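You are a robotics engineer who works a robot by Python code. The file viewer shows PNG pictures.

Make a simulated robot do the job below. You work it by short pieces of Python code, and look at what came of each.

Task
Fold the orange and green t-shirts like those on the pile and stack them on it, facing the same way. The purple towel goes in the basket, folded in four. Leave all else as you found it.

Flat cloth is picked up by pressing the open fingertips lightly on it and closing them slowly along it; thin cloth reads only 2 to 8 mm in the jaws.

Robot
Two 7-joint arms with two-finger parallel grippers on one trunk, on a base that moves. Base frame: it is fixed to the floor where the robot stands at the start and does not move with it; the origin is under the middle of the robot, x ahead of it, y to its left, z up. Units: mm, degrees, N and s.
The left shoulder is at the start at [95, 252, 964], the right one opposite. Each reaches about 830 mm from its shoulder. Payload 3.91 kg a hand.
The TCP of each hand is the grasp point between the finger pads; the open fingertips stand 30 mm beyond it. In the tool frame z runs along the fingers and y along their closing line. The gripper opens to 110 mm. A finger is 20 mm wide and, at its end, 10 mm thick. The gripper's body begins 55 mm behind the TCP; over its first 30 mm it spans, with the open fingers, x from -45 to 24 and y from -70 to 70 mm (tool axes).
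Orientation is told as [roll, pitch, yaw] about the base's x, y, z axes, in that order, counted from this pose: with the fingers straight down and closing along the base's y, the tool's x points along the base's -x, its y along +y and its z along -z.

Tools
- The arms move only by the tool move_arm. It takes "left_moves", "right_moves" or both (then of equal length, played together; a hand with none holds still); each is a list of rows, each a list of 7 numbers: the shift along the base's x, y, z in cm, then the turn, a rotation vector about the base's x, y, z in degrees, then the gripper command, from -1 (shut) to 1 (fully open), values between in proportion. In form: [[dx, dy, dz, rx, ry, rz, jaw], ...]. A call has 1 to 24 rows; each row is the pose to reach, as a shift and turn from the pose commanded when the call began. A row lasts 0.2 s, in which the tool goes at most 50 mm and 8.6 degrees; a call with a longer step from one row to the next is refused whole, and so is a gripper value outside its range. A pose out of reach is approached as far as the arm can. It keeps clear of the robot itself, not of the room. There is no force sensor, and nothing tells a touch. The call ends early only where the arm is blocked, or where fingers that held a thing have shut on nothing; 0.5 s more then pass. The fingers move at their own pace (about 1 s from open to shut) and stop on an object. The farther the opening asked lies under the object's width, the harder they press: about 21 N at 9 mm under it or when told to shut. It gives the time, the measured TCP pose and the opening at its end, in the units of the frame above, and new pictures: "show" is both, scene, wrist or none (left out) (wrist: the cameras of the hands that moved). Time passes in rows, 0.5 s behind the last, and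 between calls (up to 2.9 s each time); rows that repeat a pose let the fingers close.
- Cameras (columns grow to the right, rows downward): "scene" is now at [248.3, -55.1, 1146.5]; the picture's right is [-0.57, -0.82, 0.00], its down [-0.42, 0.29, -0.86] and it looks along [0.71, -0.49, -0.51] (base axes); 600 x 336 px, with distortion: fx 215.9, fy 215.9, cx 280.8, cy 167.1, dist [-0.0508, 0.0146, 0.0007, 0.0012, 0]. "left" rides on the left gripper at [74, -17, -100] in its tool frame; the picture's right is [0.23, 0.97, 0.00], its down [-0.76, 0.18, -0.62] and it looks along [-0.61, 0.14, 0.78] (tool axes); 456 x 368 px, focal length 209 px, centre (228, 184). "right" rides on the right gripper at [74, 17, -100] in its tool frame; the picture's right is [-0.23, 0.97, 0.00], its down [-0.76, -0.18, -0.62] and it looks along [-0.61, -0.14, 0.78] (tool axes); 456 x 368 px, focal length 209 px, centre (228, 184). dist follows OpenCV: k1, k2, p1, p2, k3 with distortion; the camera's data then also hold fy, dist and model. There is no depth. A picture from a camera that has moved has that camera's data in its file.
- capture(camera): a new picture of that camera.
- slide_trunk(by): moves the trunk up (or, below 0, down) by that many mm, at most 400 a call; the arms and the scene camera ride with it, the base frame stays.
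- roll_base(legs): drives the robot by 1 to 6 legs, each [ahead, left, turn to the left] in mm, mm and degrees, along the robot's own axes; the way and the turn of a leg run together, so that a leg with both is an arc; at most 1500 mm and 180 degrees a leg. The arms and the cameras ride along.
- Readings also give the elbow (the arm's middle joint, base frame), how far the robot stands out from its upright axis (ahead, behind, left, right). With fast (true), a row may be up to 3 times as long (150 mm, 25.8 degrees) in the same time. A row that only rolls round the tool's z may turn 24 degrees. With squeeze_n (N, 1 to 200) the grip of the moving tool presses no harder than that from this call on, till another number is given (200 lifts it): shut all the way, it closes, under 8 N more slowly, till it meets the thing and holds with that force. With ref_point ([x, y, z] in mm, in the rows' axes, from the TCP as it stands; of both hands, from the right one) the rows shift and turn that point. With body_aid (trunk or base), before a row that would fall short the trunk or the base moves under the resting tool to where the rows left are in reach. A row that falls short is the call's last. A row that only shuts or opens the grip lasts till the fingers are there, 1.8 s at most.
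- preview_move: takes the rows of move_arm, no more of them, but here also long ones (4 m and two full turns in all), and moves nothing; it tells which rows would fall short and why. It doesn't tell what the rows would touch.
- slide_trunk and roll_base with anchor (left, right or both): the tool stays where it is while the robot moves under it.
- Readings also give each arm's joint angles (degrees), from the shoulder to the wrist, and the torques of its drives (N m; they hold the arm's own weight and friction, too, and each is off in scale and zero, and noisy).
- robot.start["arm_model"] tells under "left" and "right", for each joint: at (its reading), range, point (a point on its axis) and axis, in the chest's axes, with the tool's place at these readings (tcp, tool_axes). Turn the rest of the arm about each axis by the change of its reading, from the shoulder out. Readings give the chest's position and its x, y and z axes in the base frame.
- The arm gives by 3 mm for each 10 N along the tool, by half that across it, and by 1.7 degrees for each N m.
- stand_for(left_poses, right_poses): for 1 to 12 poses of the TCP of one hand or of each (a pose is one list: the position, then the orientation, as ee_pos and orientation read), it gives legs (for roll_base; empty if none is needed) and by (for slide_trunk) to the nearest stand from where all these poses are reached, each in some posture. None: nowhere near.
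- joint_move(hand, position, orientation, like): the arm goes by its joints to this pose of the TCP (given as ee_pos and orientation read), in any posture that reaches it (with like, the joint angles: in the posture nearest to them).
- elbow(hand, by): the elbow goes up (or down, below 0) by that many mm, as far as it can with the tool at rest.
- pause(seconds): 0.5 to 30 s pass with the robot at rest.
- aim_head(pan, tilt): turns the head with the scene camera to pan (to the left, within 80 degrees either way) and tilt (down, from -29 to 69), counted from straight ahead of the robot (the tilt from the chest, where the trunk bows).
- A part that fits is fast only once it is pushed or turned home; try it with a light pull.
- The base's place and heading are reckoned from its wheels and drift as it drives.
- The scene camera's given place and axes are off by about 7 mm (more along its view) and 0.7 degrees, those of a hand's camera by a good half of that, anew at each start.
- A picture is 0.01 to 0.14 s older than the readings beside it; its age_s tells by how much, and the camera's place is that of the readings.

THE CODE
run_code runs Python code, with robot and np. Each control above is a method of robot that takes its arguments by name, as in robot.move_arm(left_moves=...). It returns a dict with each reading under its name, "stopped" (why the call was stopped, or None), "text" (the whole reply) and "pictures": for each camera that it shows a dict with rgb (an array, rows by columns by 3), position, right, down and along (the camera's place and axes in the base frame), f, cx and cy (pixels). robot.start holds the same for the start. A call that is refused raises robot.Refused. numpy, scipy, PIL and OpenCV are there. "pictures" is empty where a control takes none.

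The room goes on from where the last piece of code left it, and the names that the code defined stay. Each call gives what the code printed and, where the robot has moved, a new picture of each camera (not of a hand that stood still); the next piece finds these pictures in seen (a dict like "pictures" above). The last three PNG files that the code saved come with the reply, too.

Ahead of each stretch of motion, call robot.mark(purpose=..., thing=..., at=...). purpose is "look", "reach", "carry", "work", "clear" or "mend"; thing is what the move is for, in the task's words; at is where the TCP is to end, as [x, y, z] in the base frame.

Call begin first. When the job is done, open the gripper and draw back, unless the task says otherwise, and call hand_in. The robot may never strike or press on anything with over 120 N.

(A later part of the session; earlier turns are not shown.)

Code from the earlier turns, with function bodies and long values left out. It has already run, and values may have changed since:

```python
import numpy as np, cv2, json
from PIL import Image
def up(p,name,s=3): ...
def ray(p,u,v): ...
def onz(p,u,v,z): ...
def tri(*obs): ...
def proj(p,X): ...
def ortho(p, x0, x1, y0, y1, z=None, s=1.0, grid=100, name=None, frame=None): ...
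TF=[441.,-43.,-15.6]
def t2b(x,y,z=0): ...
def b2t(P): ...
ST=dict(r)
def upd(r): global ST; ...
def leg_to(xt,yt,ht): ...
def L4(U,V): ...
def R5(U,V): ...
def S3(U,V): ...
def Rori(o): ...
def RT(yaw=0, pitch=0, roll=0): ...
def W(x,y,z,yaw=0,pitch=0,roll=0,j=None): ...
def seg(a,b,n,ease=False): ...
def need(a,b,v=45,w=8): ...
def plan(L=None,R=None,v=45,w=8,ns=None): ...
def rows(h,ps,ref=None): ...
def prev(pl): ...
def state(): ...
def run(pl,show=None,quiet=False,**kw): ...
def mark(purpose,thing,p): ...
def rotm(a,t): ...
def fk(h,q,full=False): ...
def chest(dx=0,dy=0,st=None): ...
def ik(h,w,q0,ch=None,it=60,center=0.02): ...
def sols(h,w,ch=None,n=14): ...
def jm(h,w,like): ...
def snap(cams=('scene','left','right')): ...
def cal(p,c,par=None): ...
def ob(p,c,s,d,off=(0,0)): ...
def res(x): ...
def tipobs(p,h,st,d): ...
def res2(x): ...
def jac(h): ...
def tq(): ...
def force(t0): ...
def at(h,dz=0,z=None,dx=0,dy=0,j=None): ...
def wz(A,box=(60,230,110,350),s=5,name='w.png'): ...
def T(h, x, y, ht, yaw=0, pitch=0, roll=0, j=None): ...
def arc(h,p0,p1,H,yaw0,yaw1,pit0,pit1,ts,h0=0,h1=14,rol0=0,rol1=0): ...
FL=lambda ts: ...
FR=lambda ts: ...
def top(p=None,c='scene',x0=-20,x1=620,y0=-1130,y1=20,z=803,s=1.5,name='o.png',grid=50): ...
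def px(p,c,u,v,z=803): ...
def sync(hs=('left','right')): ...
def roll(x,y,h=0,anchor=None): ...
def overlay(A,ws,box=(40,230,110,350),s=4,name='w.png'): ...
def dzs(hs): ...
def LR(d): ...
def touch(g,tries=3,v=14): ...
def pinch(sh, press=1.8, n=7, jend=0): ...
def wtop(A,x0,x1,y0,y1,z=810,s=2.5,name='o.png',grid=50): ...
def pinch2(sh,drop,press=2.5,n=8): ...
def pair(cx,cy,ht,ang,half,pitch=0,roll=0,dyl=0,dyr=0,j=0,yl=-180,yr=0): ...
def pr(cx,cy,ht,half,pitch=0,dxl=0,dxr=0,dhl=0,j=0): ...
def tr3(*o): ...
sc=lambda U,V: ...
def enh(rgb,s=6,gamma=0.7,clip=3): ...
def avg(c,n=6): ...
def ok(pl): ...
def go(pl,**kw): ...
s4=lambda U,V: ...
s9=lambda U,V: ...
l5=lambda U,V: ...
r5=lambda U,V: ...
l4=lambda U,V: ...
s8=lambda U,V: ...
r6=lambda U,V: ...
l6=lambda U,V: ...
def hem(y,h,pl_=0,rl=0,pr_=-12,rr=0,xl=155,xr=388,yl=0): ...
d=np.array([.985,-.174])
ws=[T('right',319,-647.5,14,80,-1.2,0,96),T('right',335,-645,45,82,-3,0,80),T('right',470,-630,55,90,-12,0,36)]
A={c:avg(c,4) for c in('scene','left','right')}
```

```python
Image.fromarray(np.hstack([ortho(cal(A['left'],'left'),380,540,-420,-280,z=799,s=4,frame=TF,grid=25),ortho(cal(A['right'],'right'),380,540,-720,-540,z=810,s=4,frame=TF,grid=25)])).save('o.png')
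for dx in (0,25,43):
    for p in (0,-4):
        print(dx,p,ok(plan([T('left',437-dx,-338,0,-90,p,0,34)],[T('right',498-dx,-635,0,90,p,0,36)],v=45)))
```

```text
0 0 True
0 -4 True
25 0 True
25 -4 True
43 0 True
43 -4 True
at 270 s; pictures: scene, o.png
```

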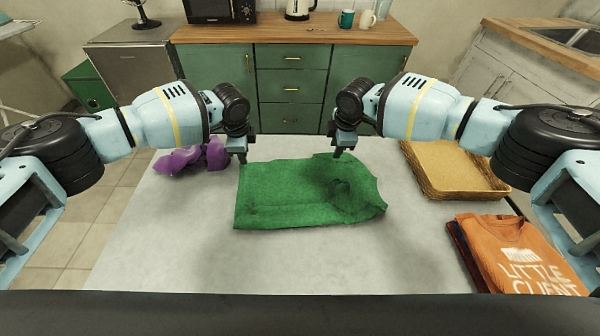

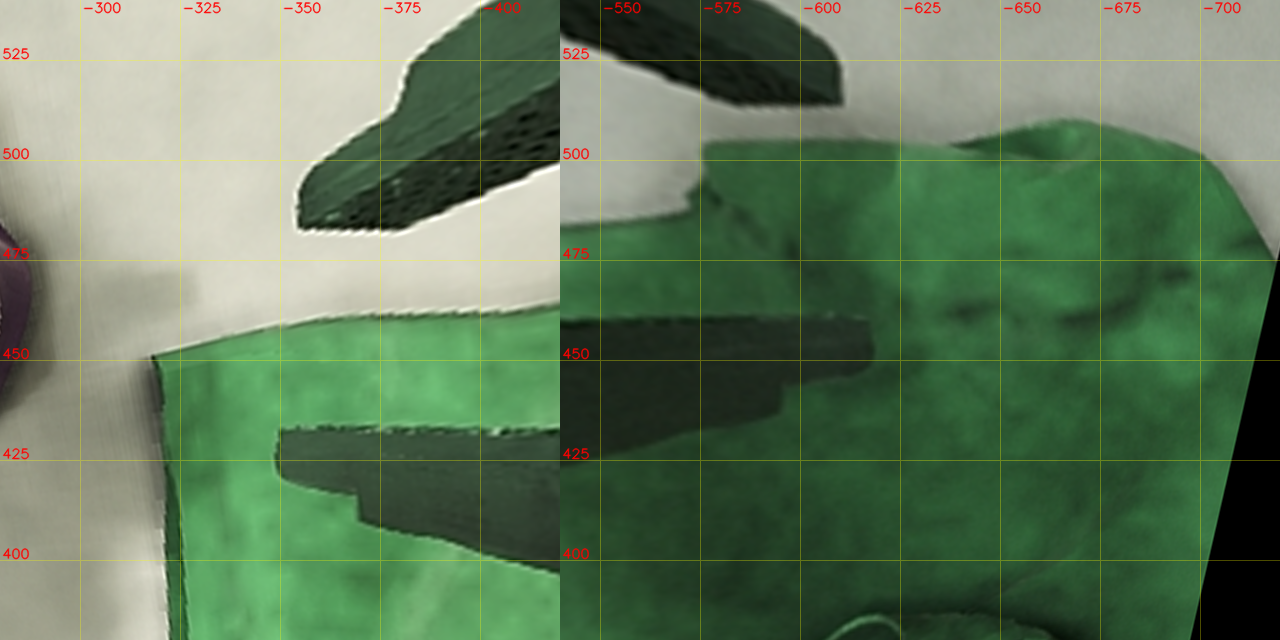

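```python
gL=T('left',442,-337,0,-90,0,0,34);gR=T('right',492,-648,0.5,90,0,0,36)
mark('reach','green t-shirt',gR)
r=go(plan([T('left',442,-337,16,-90,0,0,34)],[T('right',492,-647,22,90,0,0,36)],v=25,w=6),quiet=True)
touch(dict(left=gL,right=gR))
A={c:avg(c,3) for c in('left','right')}
wz(A,(40,230,110,350),4)
```

```text
dz {'left': np.float64(0.6), 'right': np.float64(3.1)} {'left': 828.1, 'right': 838.6}
dz {'left': np.float64(1.8), 'right': np.float64(3.1)} {'left': 826.8, 'right': 838.6}
at 273 s; pictures: scene, right, left, w.png
```

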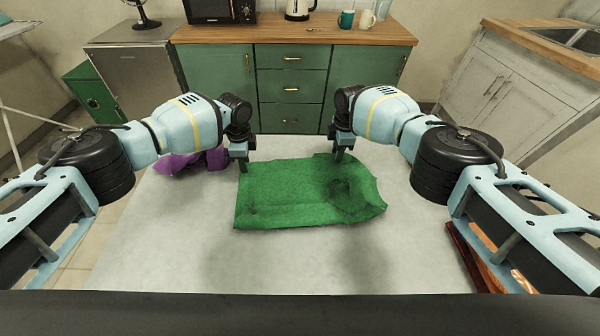

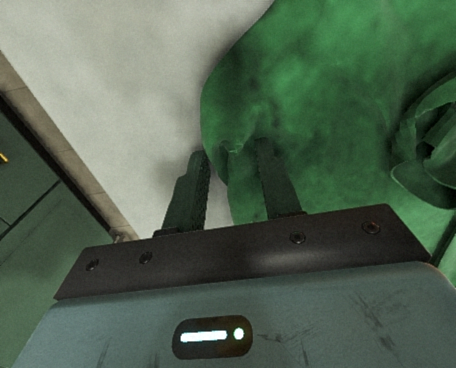

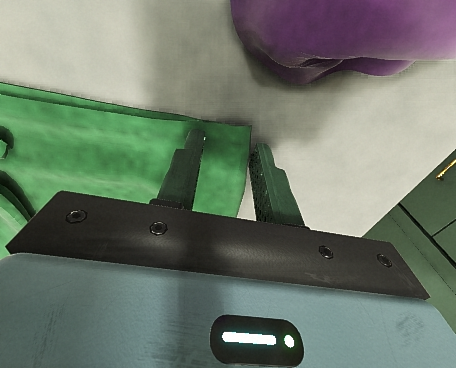

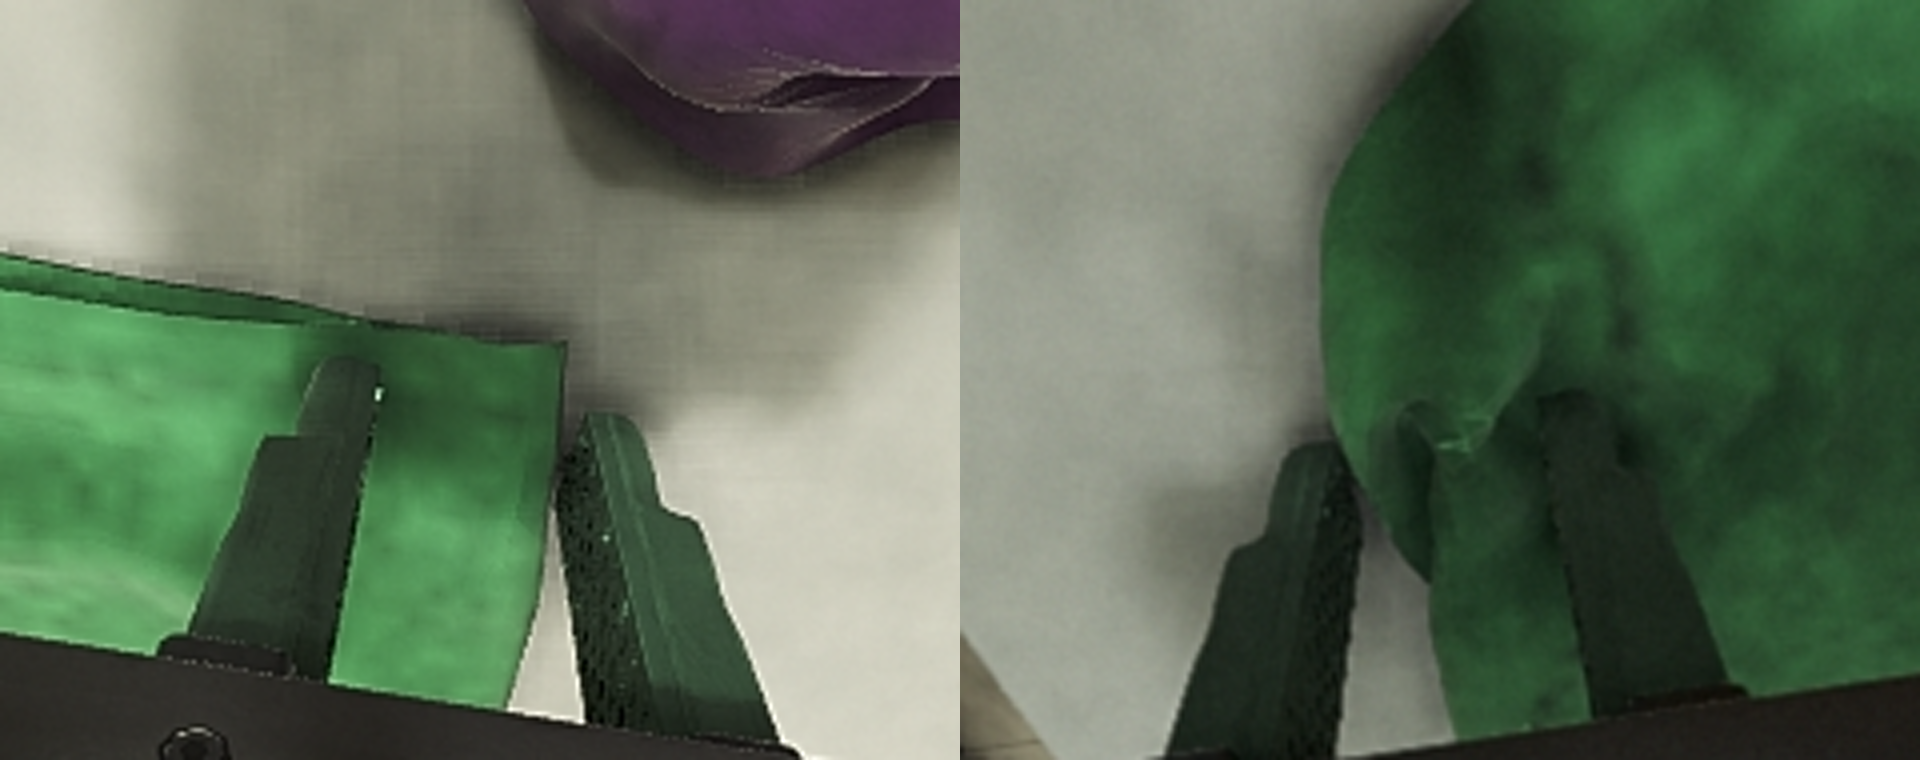

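```python
r=pinch({'left':(-12,0),'right':(-12,0)},press=2.3)
ts=np.linspace(0,1,11)[1:]
aL=arc('left',(430,-337),(377,-336),16,-90,-90,0,-30,ts,h0=0,h1=12)
aR=arc('right',(480,-648),(382,-646),30,90,90,0,-34,ts,h0=3,h1=22)
print(ok(plan(aL,aR,v=45,w=8)))
if min(ST['left_opening'],ST['right_opening'])>1.5:
    mark('work','green t-shirt',aR[-1])
    r=go(plan(aL[:9],aR[:9],v=45,w=8))
A={c:avg(c,4) for c in('scene','left','right')}
top(A['scene'],x0=150,x1=560,y0=-800,y1=-270,s=3);
wz(A,(0,250,60,456),2.5)
```

```text
left [ 429.4 -339.   826.4] cmd [ 430.  -337.   824.5] rot err 0.1 open 5.8 q [101.5, 14.1, -94.2, 57.1, 83.4, -77.2, -45.5] elb [ 196. -151. 1087.]
right [ 479.9 -649.   838.8] cmd [ 480.  -648.   836.3] rot err 0.1 open 7.0 q [104.1, 12.2, -97.3, 36.9, 91.7, -76.3, -65.2] elb [ 196. -748. 1100.]
True
left [ 364.6 -338.1  839.9] cmd [ 365.7 -336.   840. ] rot err 0.1 open 3.2 q [102.8, 29.8, -101.9, 100.9, 48.7, -69.6, -7.1] elb [ 170.  -62. 1096.]
right [ 370.4 -647.6  860.3] cmd [ 371.  -646.1  860.2] rot err 0.5 open 4.8 q [109.2, 41.3, -108.2, 107.0, 47.4, -61.8, -9.1] elb [ 136. -905. 1130.]
at 277 s; pictures: scene, right, left, o.png, w.png
```

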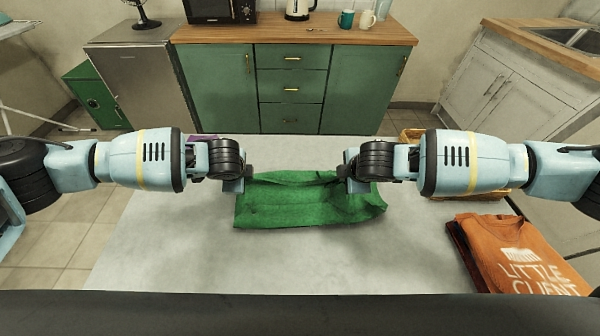

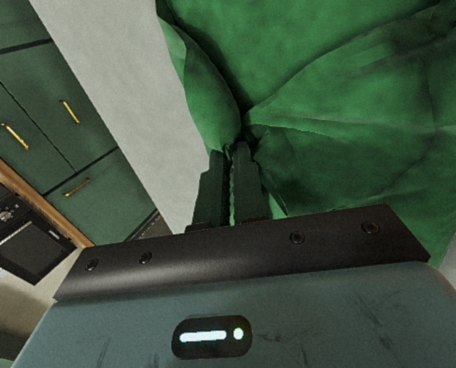

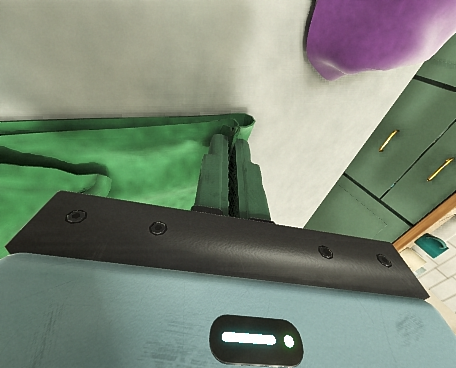

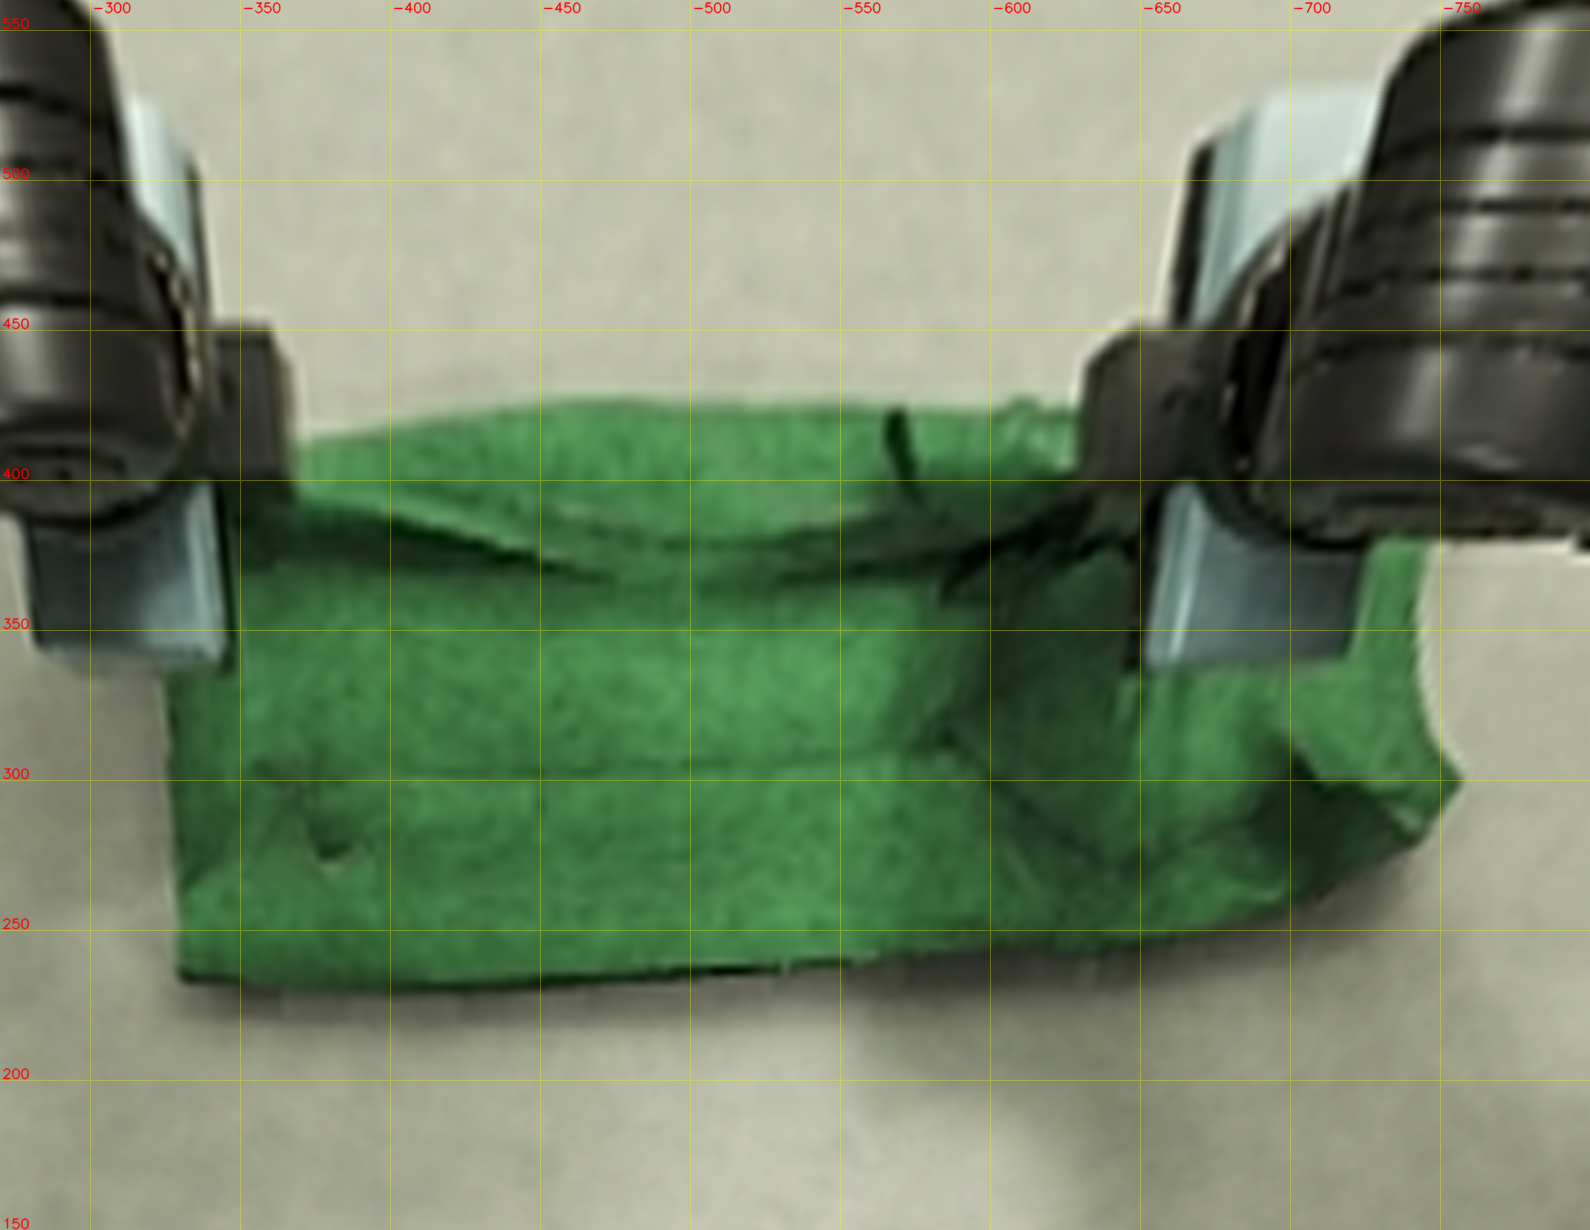

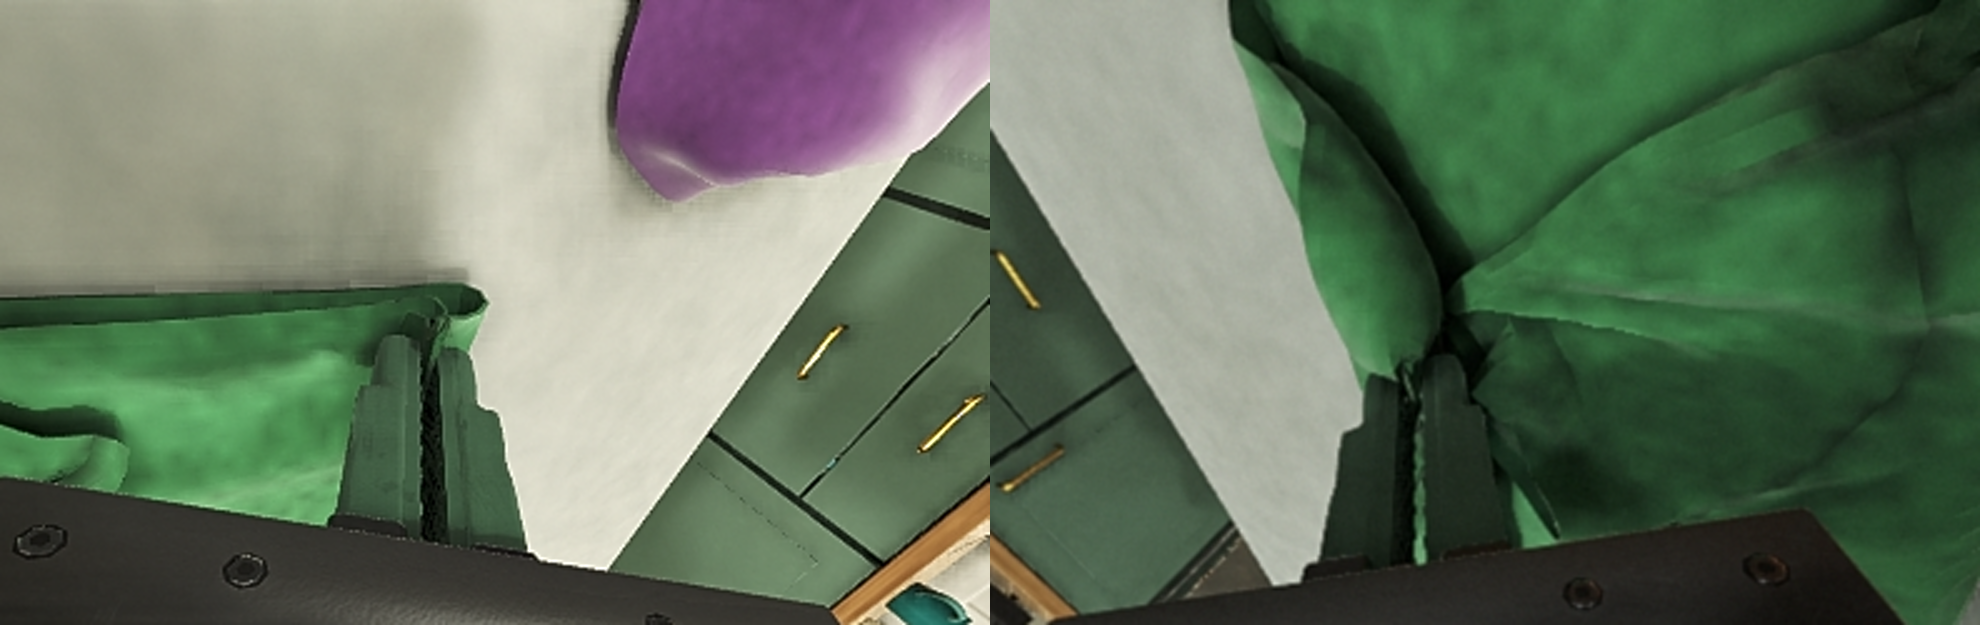

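```python
print(px(A['left'],'left',254.8,120,804),px(A['left'],'left',247,114,799))
for u,v in((1232,5),(1235,60),(1270,150),(1303,240),(1325,310)):
    print([px(A['right'],'right',60+(u-990)/2.5,v/2.5,z) for z in(808,820,830)])
print(px(A['scene'],'scene',290,170.5,812))
```

```text
[ 401.6 -320.5  804. ] [ 397.  -318.3  799. ]
[array([ 432.8, -741.1,  808. ]), array([ 420.9, -739.5,  820. ]), array([ 411. , -738.2,  830. ])]
[array([ 438.3, -730.7,  808. ]), array([ 425.9, -730.1,  820. ]), array([ 415.6, -729.6,  830. ])]
[array([ 436.8, -708.8,  808. ]), array([ 424.5, -710.2,  820. ]), array([ 414.3, -711.4,  830. ])]
[array([ 435.8, -682.6,  808. ]), array([ 423.6, -686.4,  820. ]), array([ 413.5, -689.7,  830. ])]
[array([ 436.6, -658.2,  808. ]), array([ 424.4, -664.4,  820. ]), array([ 414.2, -669.5,  830. ])]
[ 416.3 -484.2  812. ]
at 277 s; pictures: none, as the robot has not moved
```

```python
eL=[T('left',375,-336,10,-90,-30,0,0)]
eR=[T('right',380,-646,17,90,-34,0,0)]
rL=[T('left',374,-336,10,-90,-29,0,18),T('left',342,-336,8.5,-90,-8,0,18),T('left',332,-334,45,-90,-2,0,24)]
rR=[T('right',379,-646,17,90,-33,0,20),T('right',345,-646,17,90,-10,0,20),T('right',335,-646,58,90,-2,0,24)]
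r=go(plan(eL,eR,v=45,w=8),quiet=True)
mark('clear','green t-shirt',rR[-1])
r=go(plan(rL,rR,v=[20,12,30],w=7,ns=[2,0,0]))
A={c:avg(c,4) for c in('scene','left','right')}
top(A['scene'],x0=150,x1=560,y0=-800,y1=-270,s=3);
wz(A,(0,250,60,456),2.5)
```

```text
left [ 330.3 -335.6  872.9] cmd [ 331.  -334.   872.5] rot err 0.1 open 23.5 q [106.6, 28.7, -96.2, 94.2, 80.6, -79.7, -22.7] elb [ 178.  -68. 1117.]
right [ 333.1 -647.1  893.3] cmd [ 334. -646.  893.] rot err 0.4 open 23.0 q [114.9, 38.4, -104.2, 98.1, 86.8, -74.8, -30.0] elb [ 149. -890. 1157.]
at 280 s; pictures: scene, right, left, o.png, w.png
```

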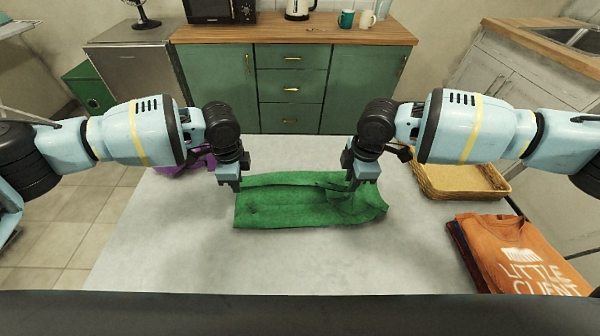

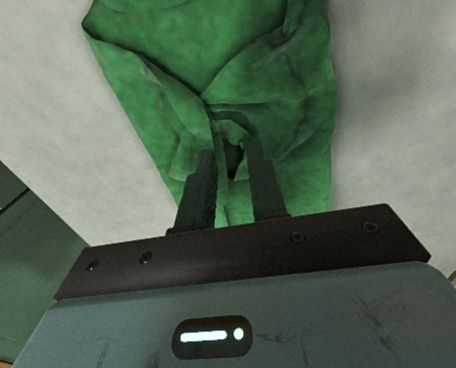

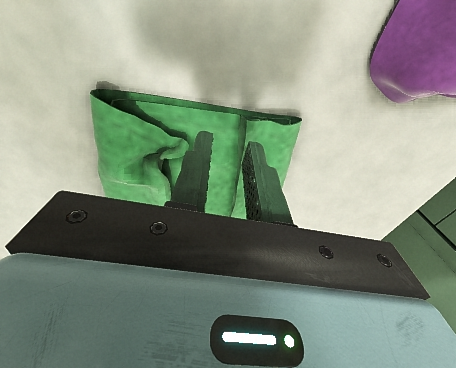

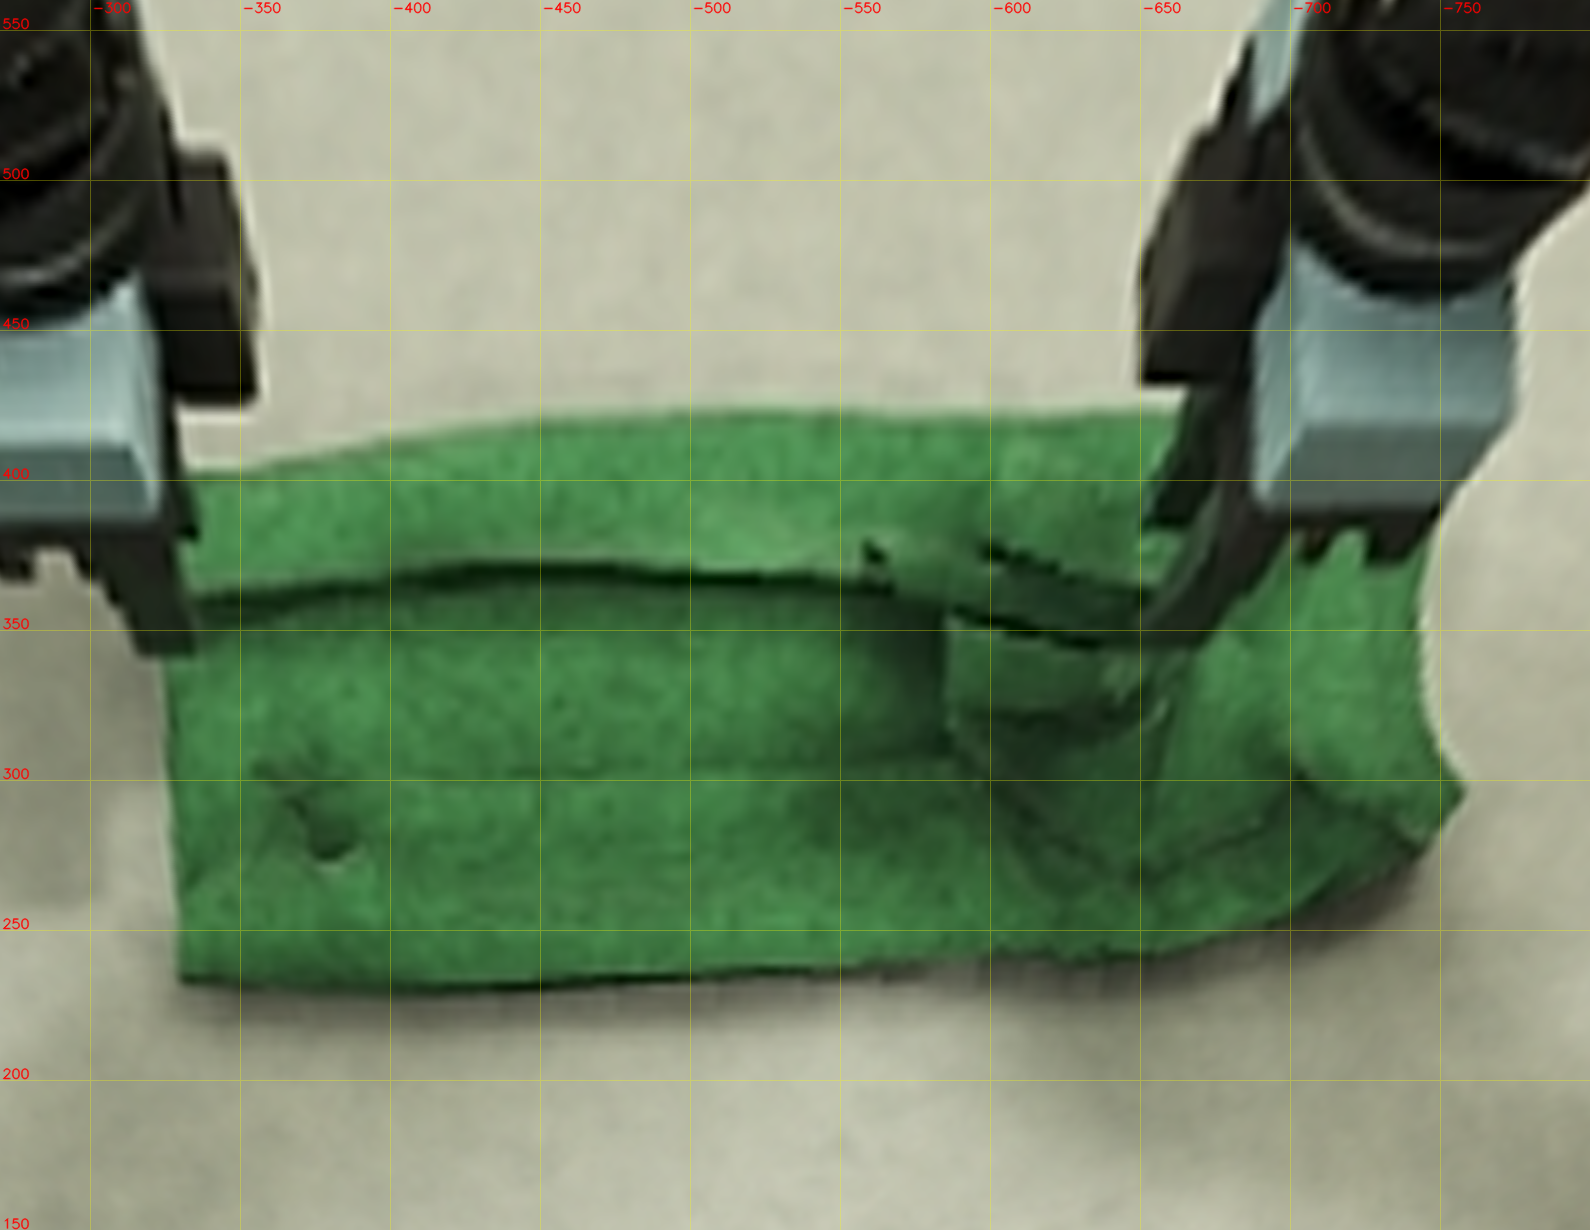

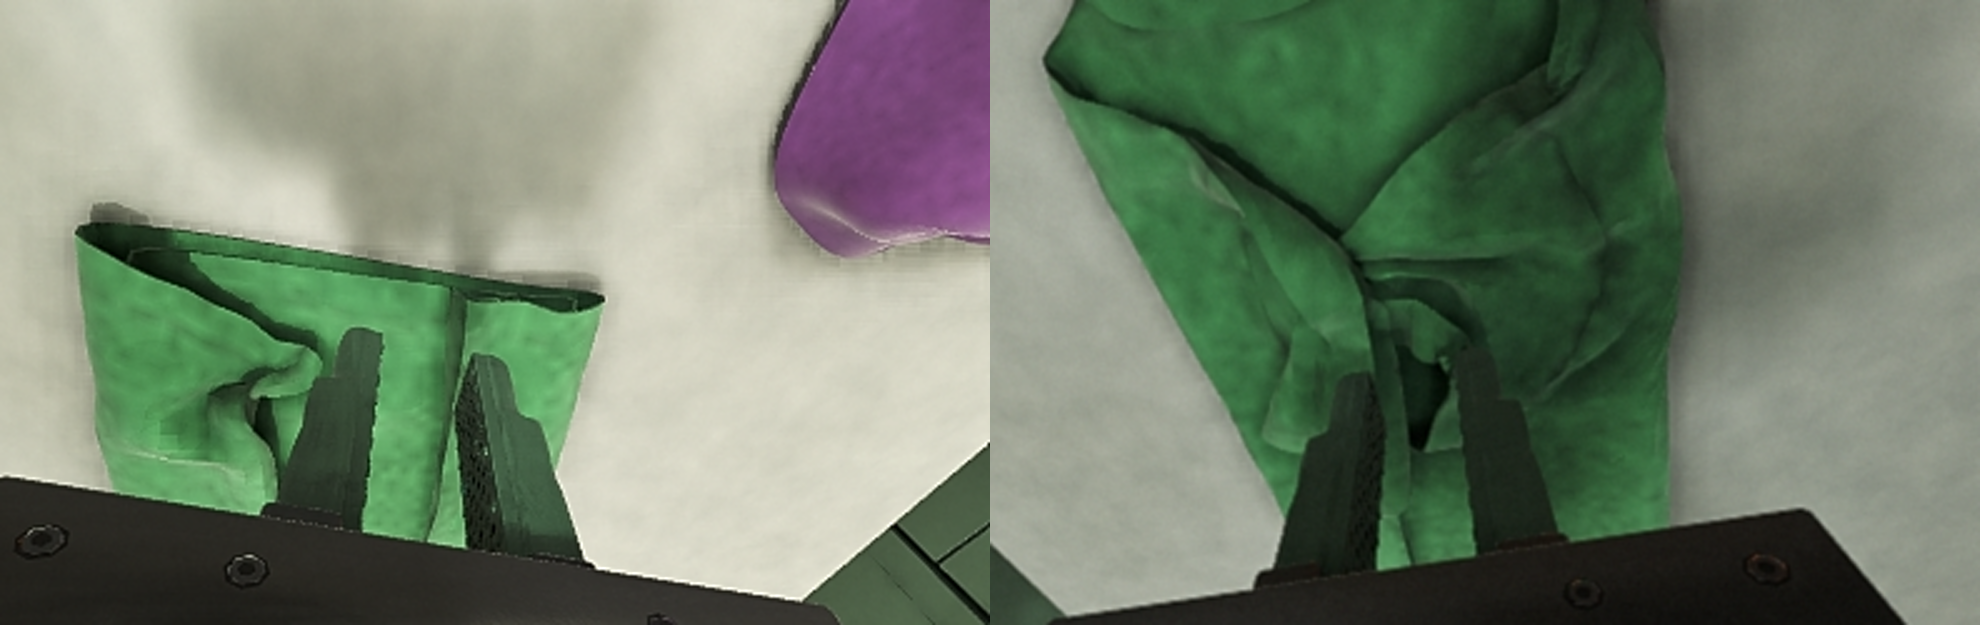

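```python
ortho(cal(A['left'],'left'),210,430,-420,-290,z=802,s=5,frame=TF,grid=25,name='o.png')
hv=pair(316,-337,38,0,65,j=40);g=pair(316,-337,0,0,65,j=40)
mL=T('left',372,-335,50,-150,0,0,36);mR=T('right',265,-450,60,30,0,0,36)
pl=plan([mL,hv[0],g[0]],[mR,hv[1],g[1]],v=45,w=8);print(len(pl['left']),ok(pl))
```

```text
13 True
at 280 s; pictures: scene, o.png
```

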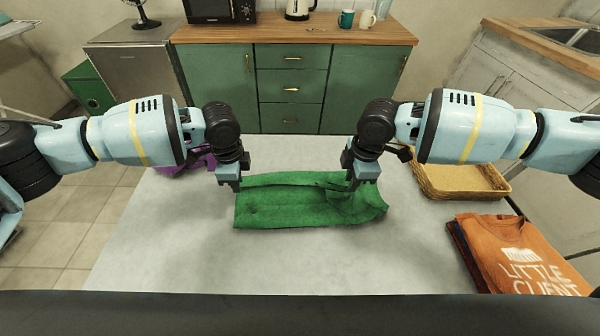

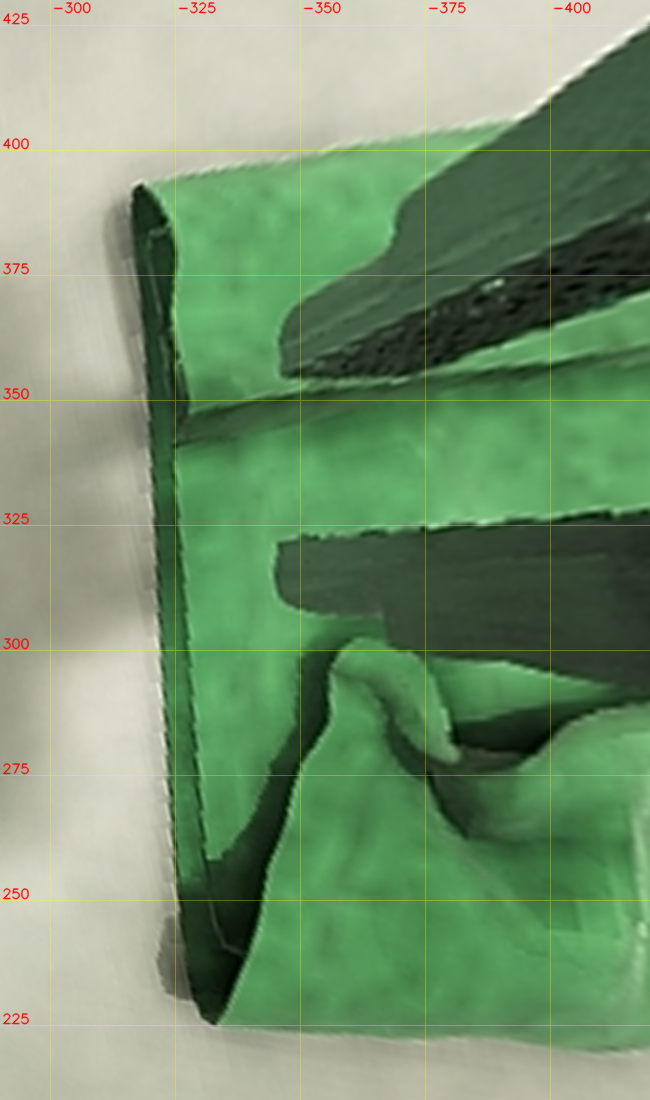

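```python
hv=pair(314,-336,36,3,61,j=38);g=pair(314,-336,0,3,61,j=38)
mL=T('left',372,-334,50,-150,0,0,36);mR=T('right',262,-450,60,30,0,0,36)
mark('reach','green t-shirt',g[1])
r=go(plan([mL,hv[0]],[mR,hv[1]],v=45,w=8))
A={c:avg(c,4) for c in('left','right')}
overlay(A,dict(left=g[0],right=g[1]))
```

```text
left [ 373.7 -334.3  863.9] cmd [ 374.9 -332.8  863.5] rot err 0.2 open 37.5 q [107.3, 23.7, -98.6, 80.1, 85.7, -77.6, -119.4] elb [ 188.  -96. 1121.]
right [ 252.4 -340.7  871.2] cmd [ 253.1 -339.2  871. ] rot err 0.1 open 36.0 q [108.3, -6.9, -101.2, 77.3, 86.7, -78.5, 81.7] elb [ 196. -638. 1124.]
at 283 s; pictures: scene, right, left, w.png
```

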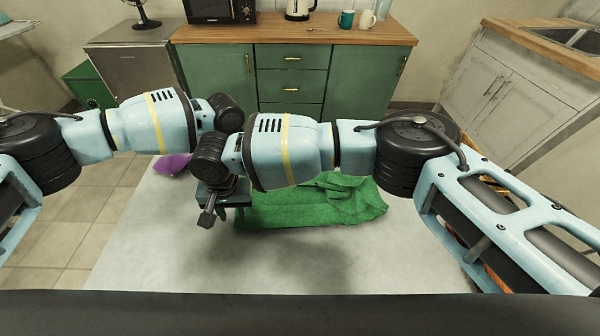

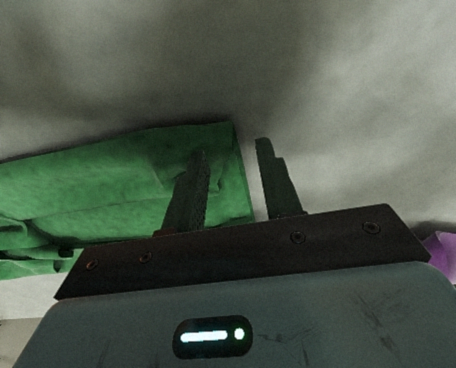

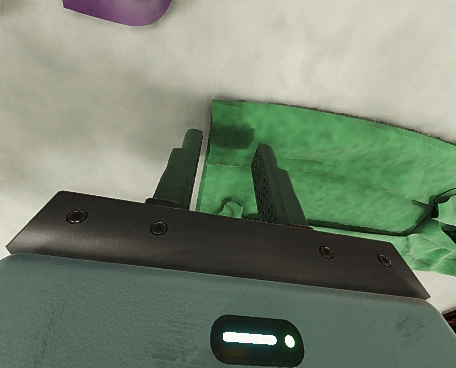

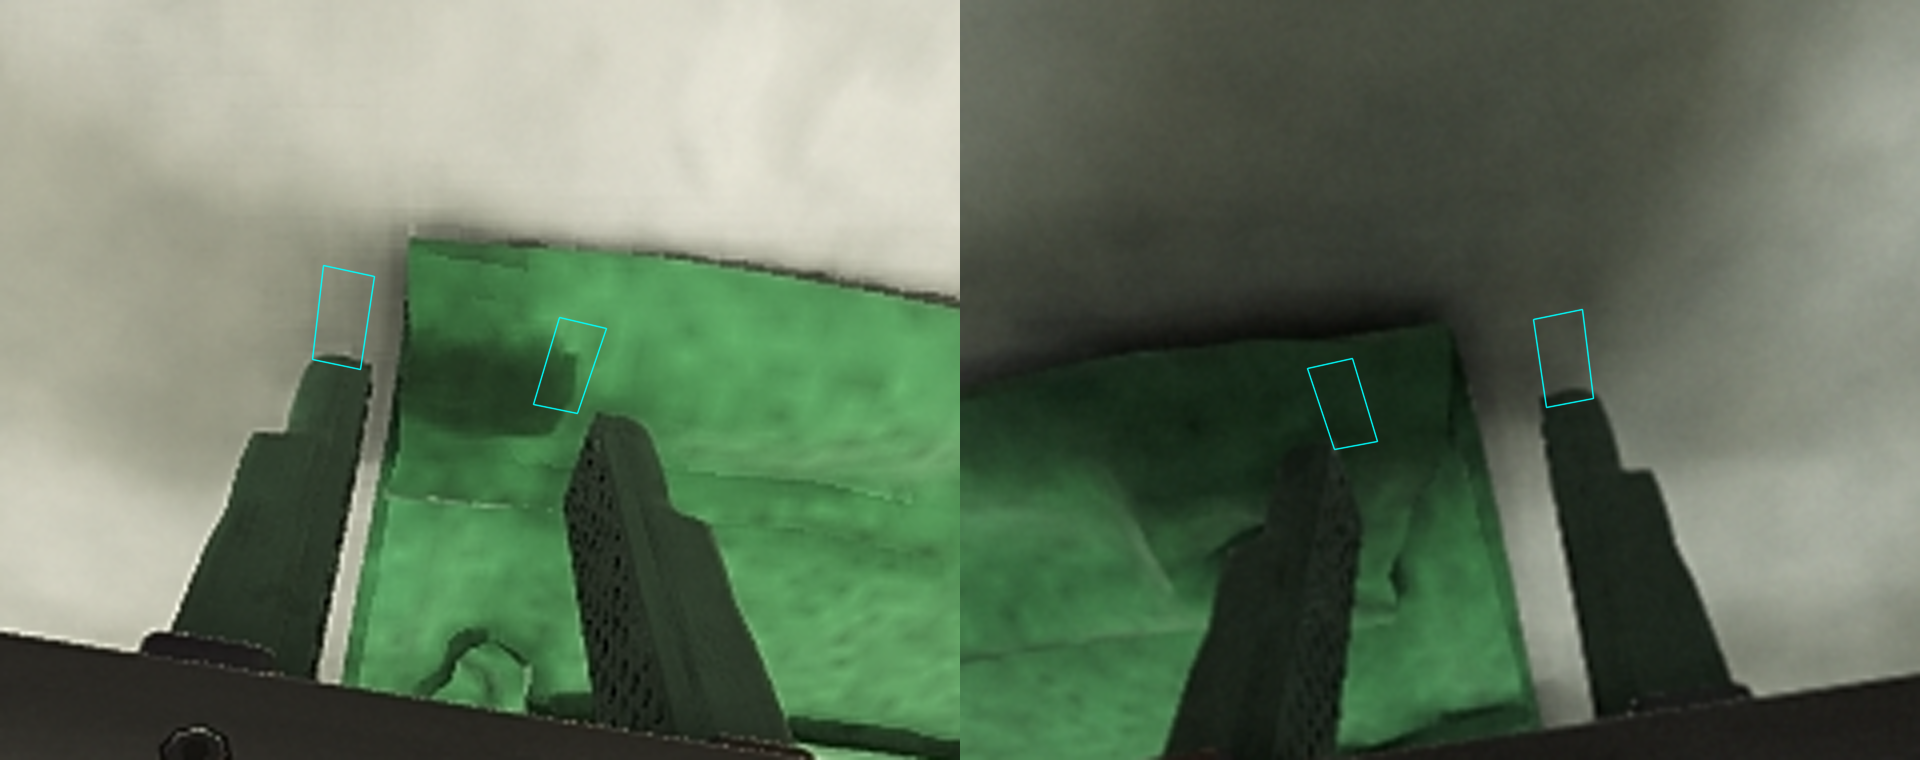

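```python
gL=T('left',375,-336.5,1,-177,0,0,36);gR=T('right',254,-350,1,3,0,0,38)
mark('reach','green t-shirt',gR)
touch(dict(left=gL,right=gR))
A={c:avg(c,3) for c in('left','right')}
wz(A,(40,230,110,350),4)
```

```text
dz {'left': np.float64(0.6), 'right': np.float64(1.2)} {'left': 829.1, 'right': 837.2}
dz {'left': np.float64(2.3), 'right': np.float64(1.3)} {'left': 828.3, 'right': 837.3}
at 287 s; pictures: scene, right, left, w.png
```

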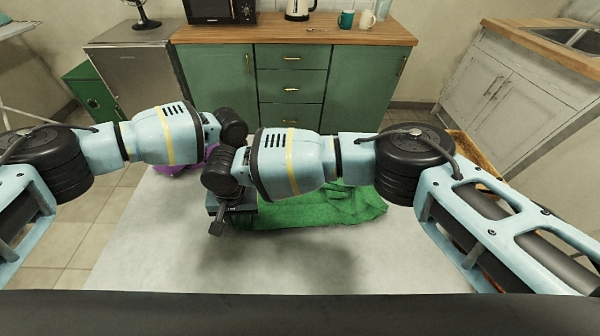

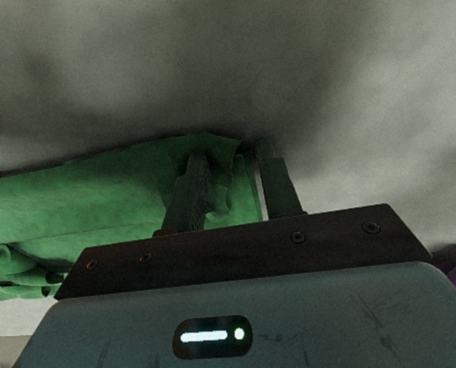

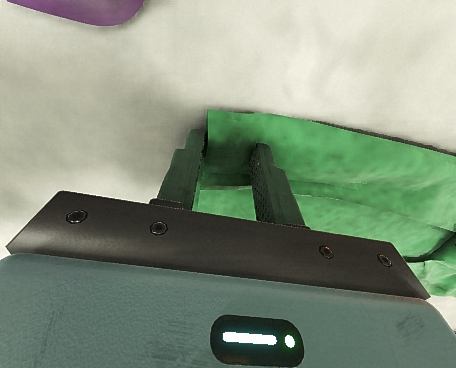

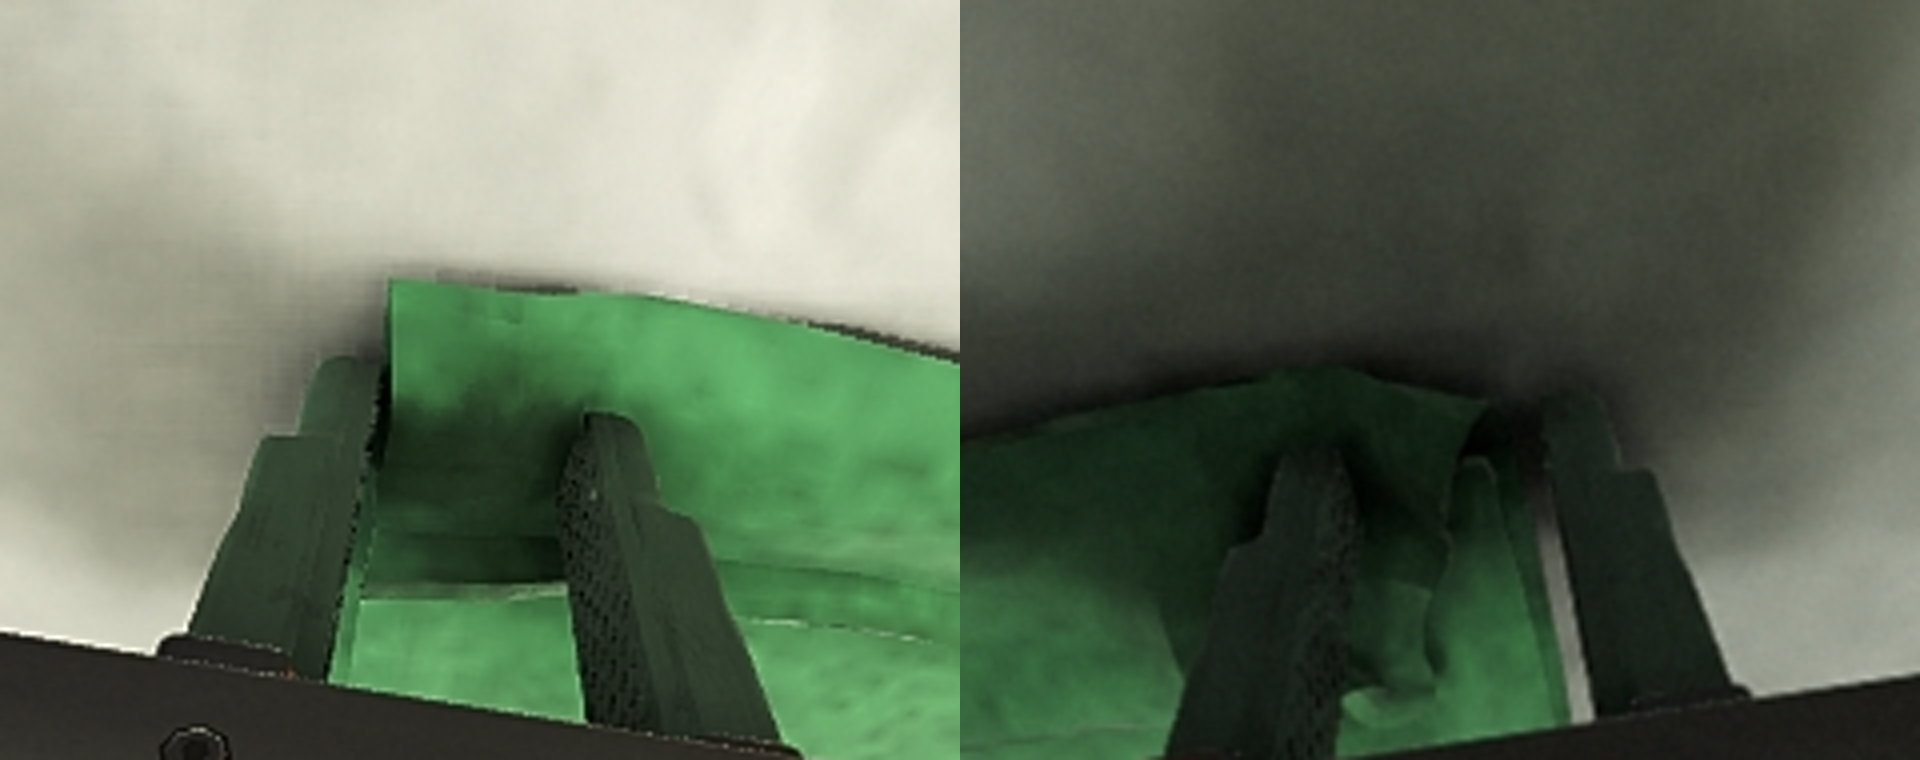

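```python
a=[T('left',375,-337,-2,-177,0,-5,32),T('left',375.5,-348,-1.5,-177,0,-5,0),T('left',375.5,-348,-1.5,-177,0,-5,0)]
b=[T('right',254,-351,-1.2,3,0,-5,34),T('right',254.5,-362,-0.8,3,0,-5,0),T('right',254.5,-362,-0.8,3,0,-5,0)]
r=go(plan(a,b,ns=[1,7,1]))
mark('work','green t-shirt',T('left',395,-715,20,-177,0,30,0))
r=go(plan([T('left',376,-358,35,-177,0,0,0)],[T('right',255,-372,35,3,0,0,0)],v=14))
A={c:avg(c,3) for c in('left','right')}
wz(A,(40,230,110,350),4)
```

```text
left [ 374.8 -346.9  828. ] cmd [ 375.5 -345.4  825.9] rot err 0.2 open 7.0 q [102.2, 23.0, -97.0, 77.2, 84.4, -72.2, -121.4] elb [ 185. -100. 1094.]
right [ 253.8 -360.3  836.2] cmd [ 254.5 -359.4  834.1] rot err 0.4 open 6.0 q [105.6, -7.3, -104.4, 75.3, 84.1, -80.0, 81.4] elb [ 193. -636. 1107.]
left [ 375.1 -359.4  863.6] cmd [ 376.  -358.   862.5] rot err 0.3 open 6.8 q [107.4, 19.8, -98.6, 77.7, 85.7, -77.9, -117.7] elb [ 195. -117. 1119.]
right [ 254.2 -372.9  870.6] cmd [ 255. -372.  870.] rot err 0.2 open 3.8 q [109.4, -1.3, -101.9, 83.9, 86.1, -77.8, 82.9] elb [ 202. -669. 1128.]
at 292 s; pictures: scene, right, left, w.png
```

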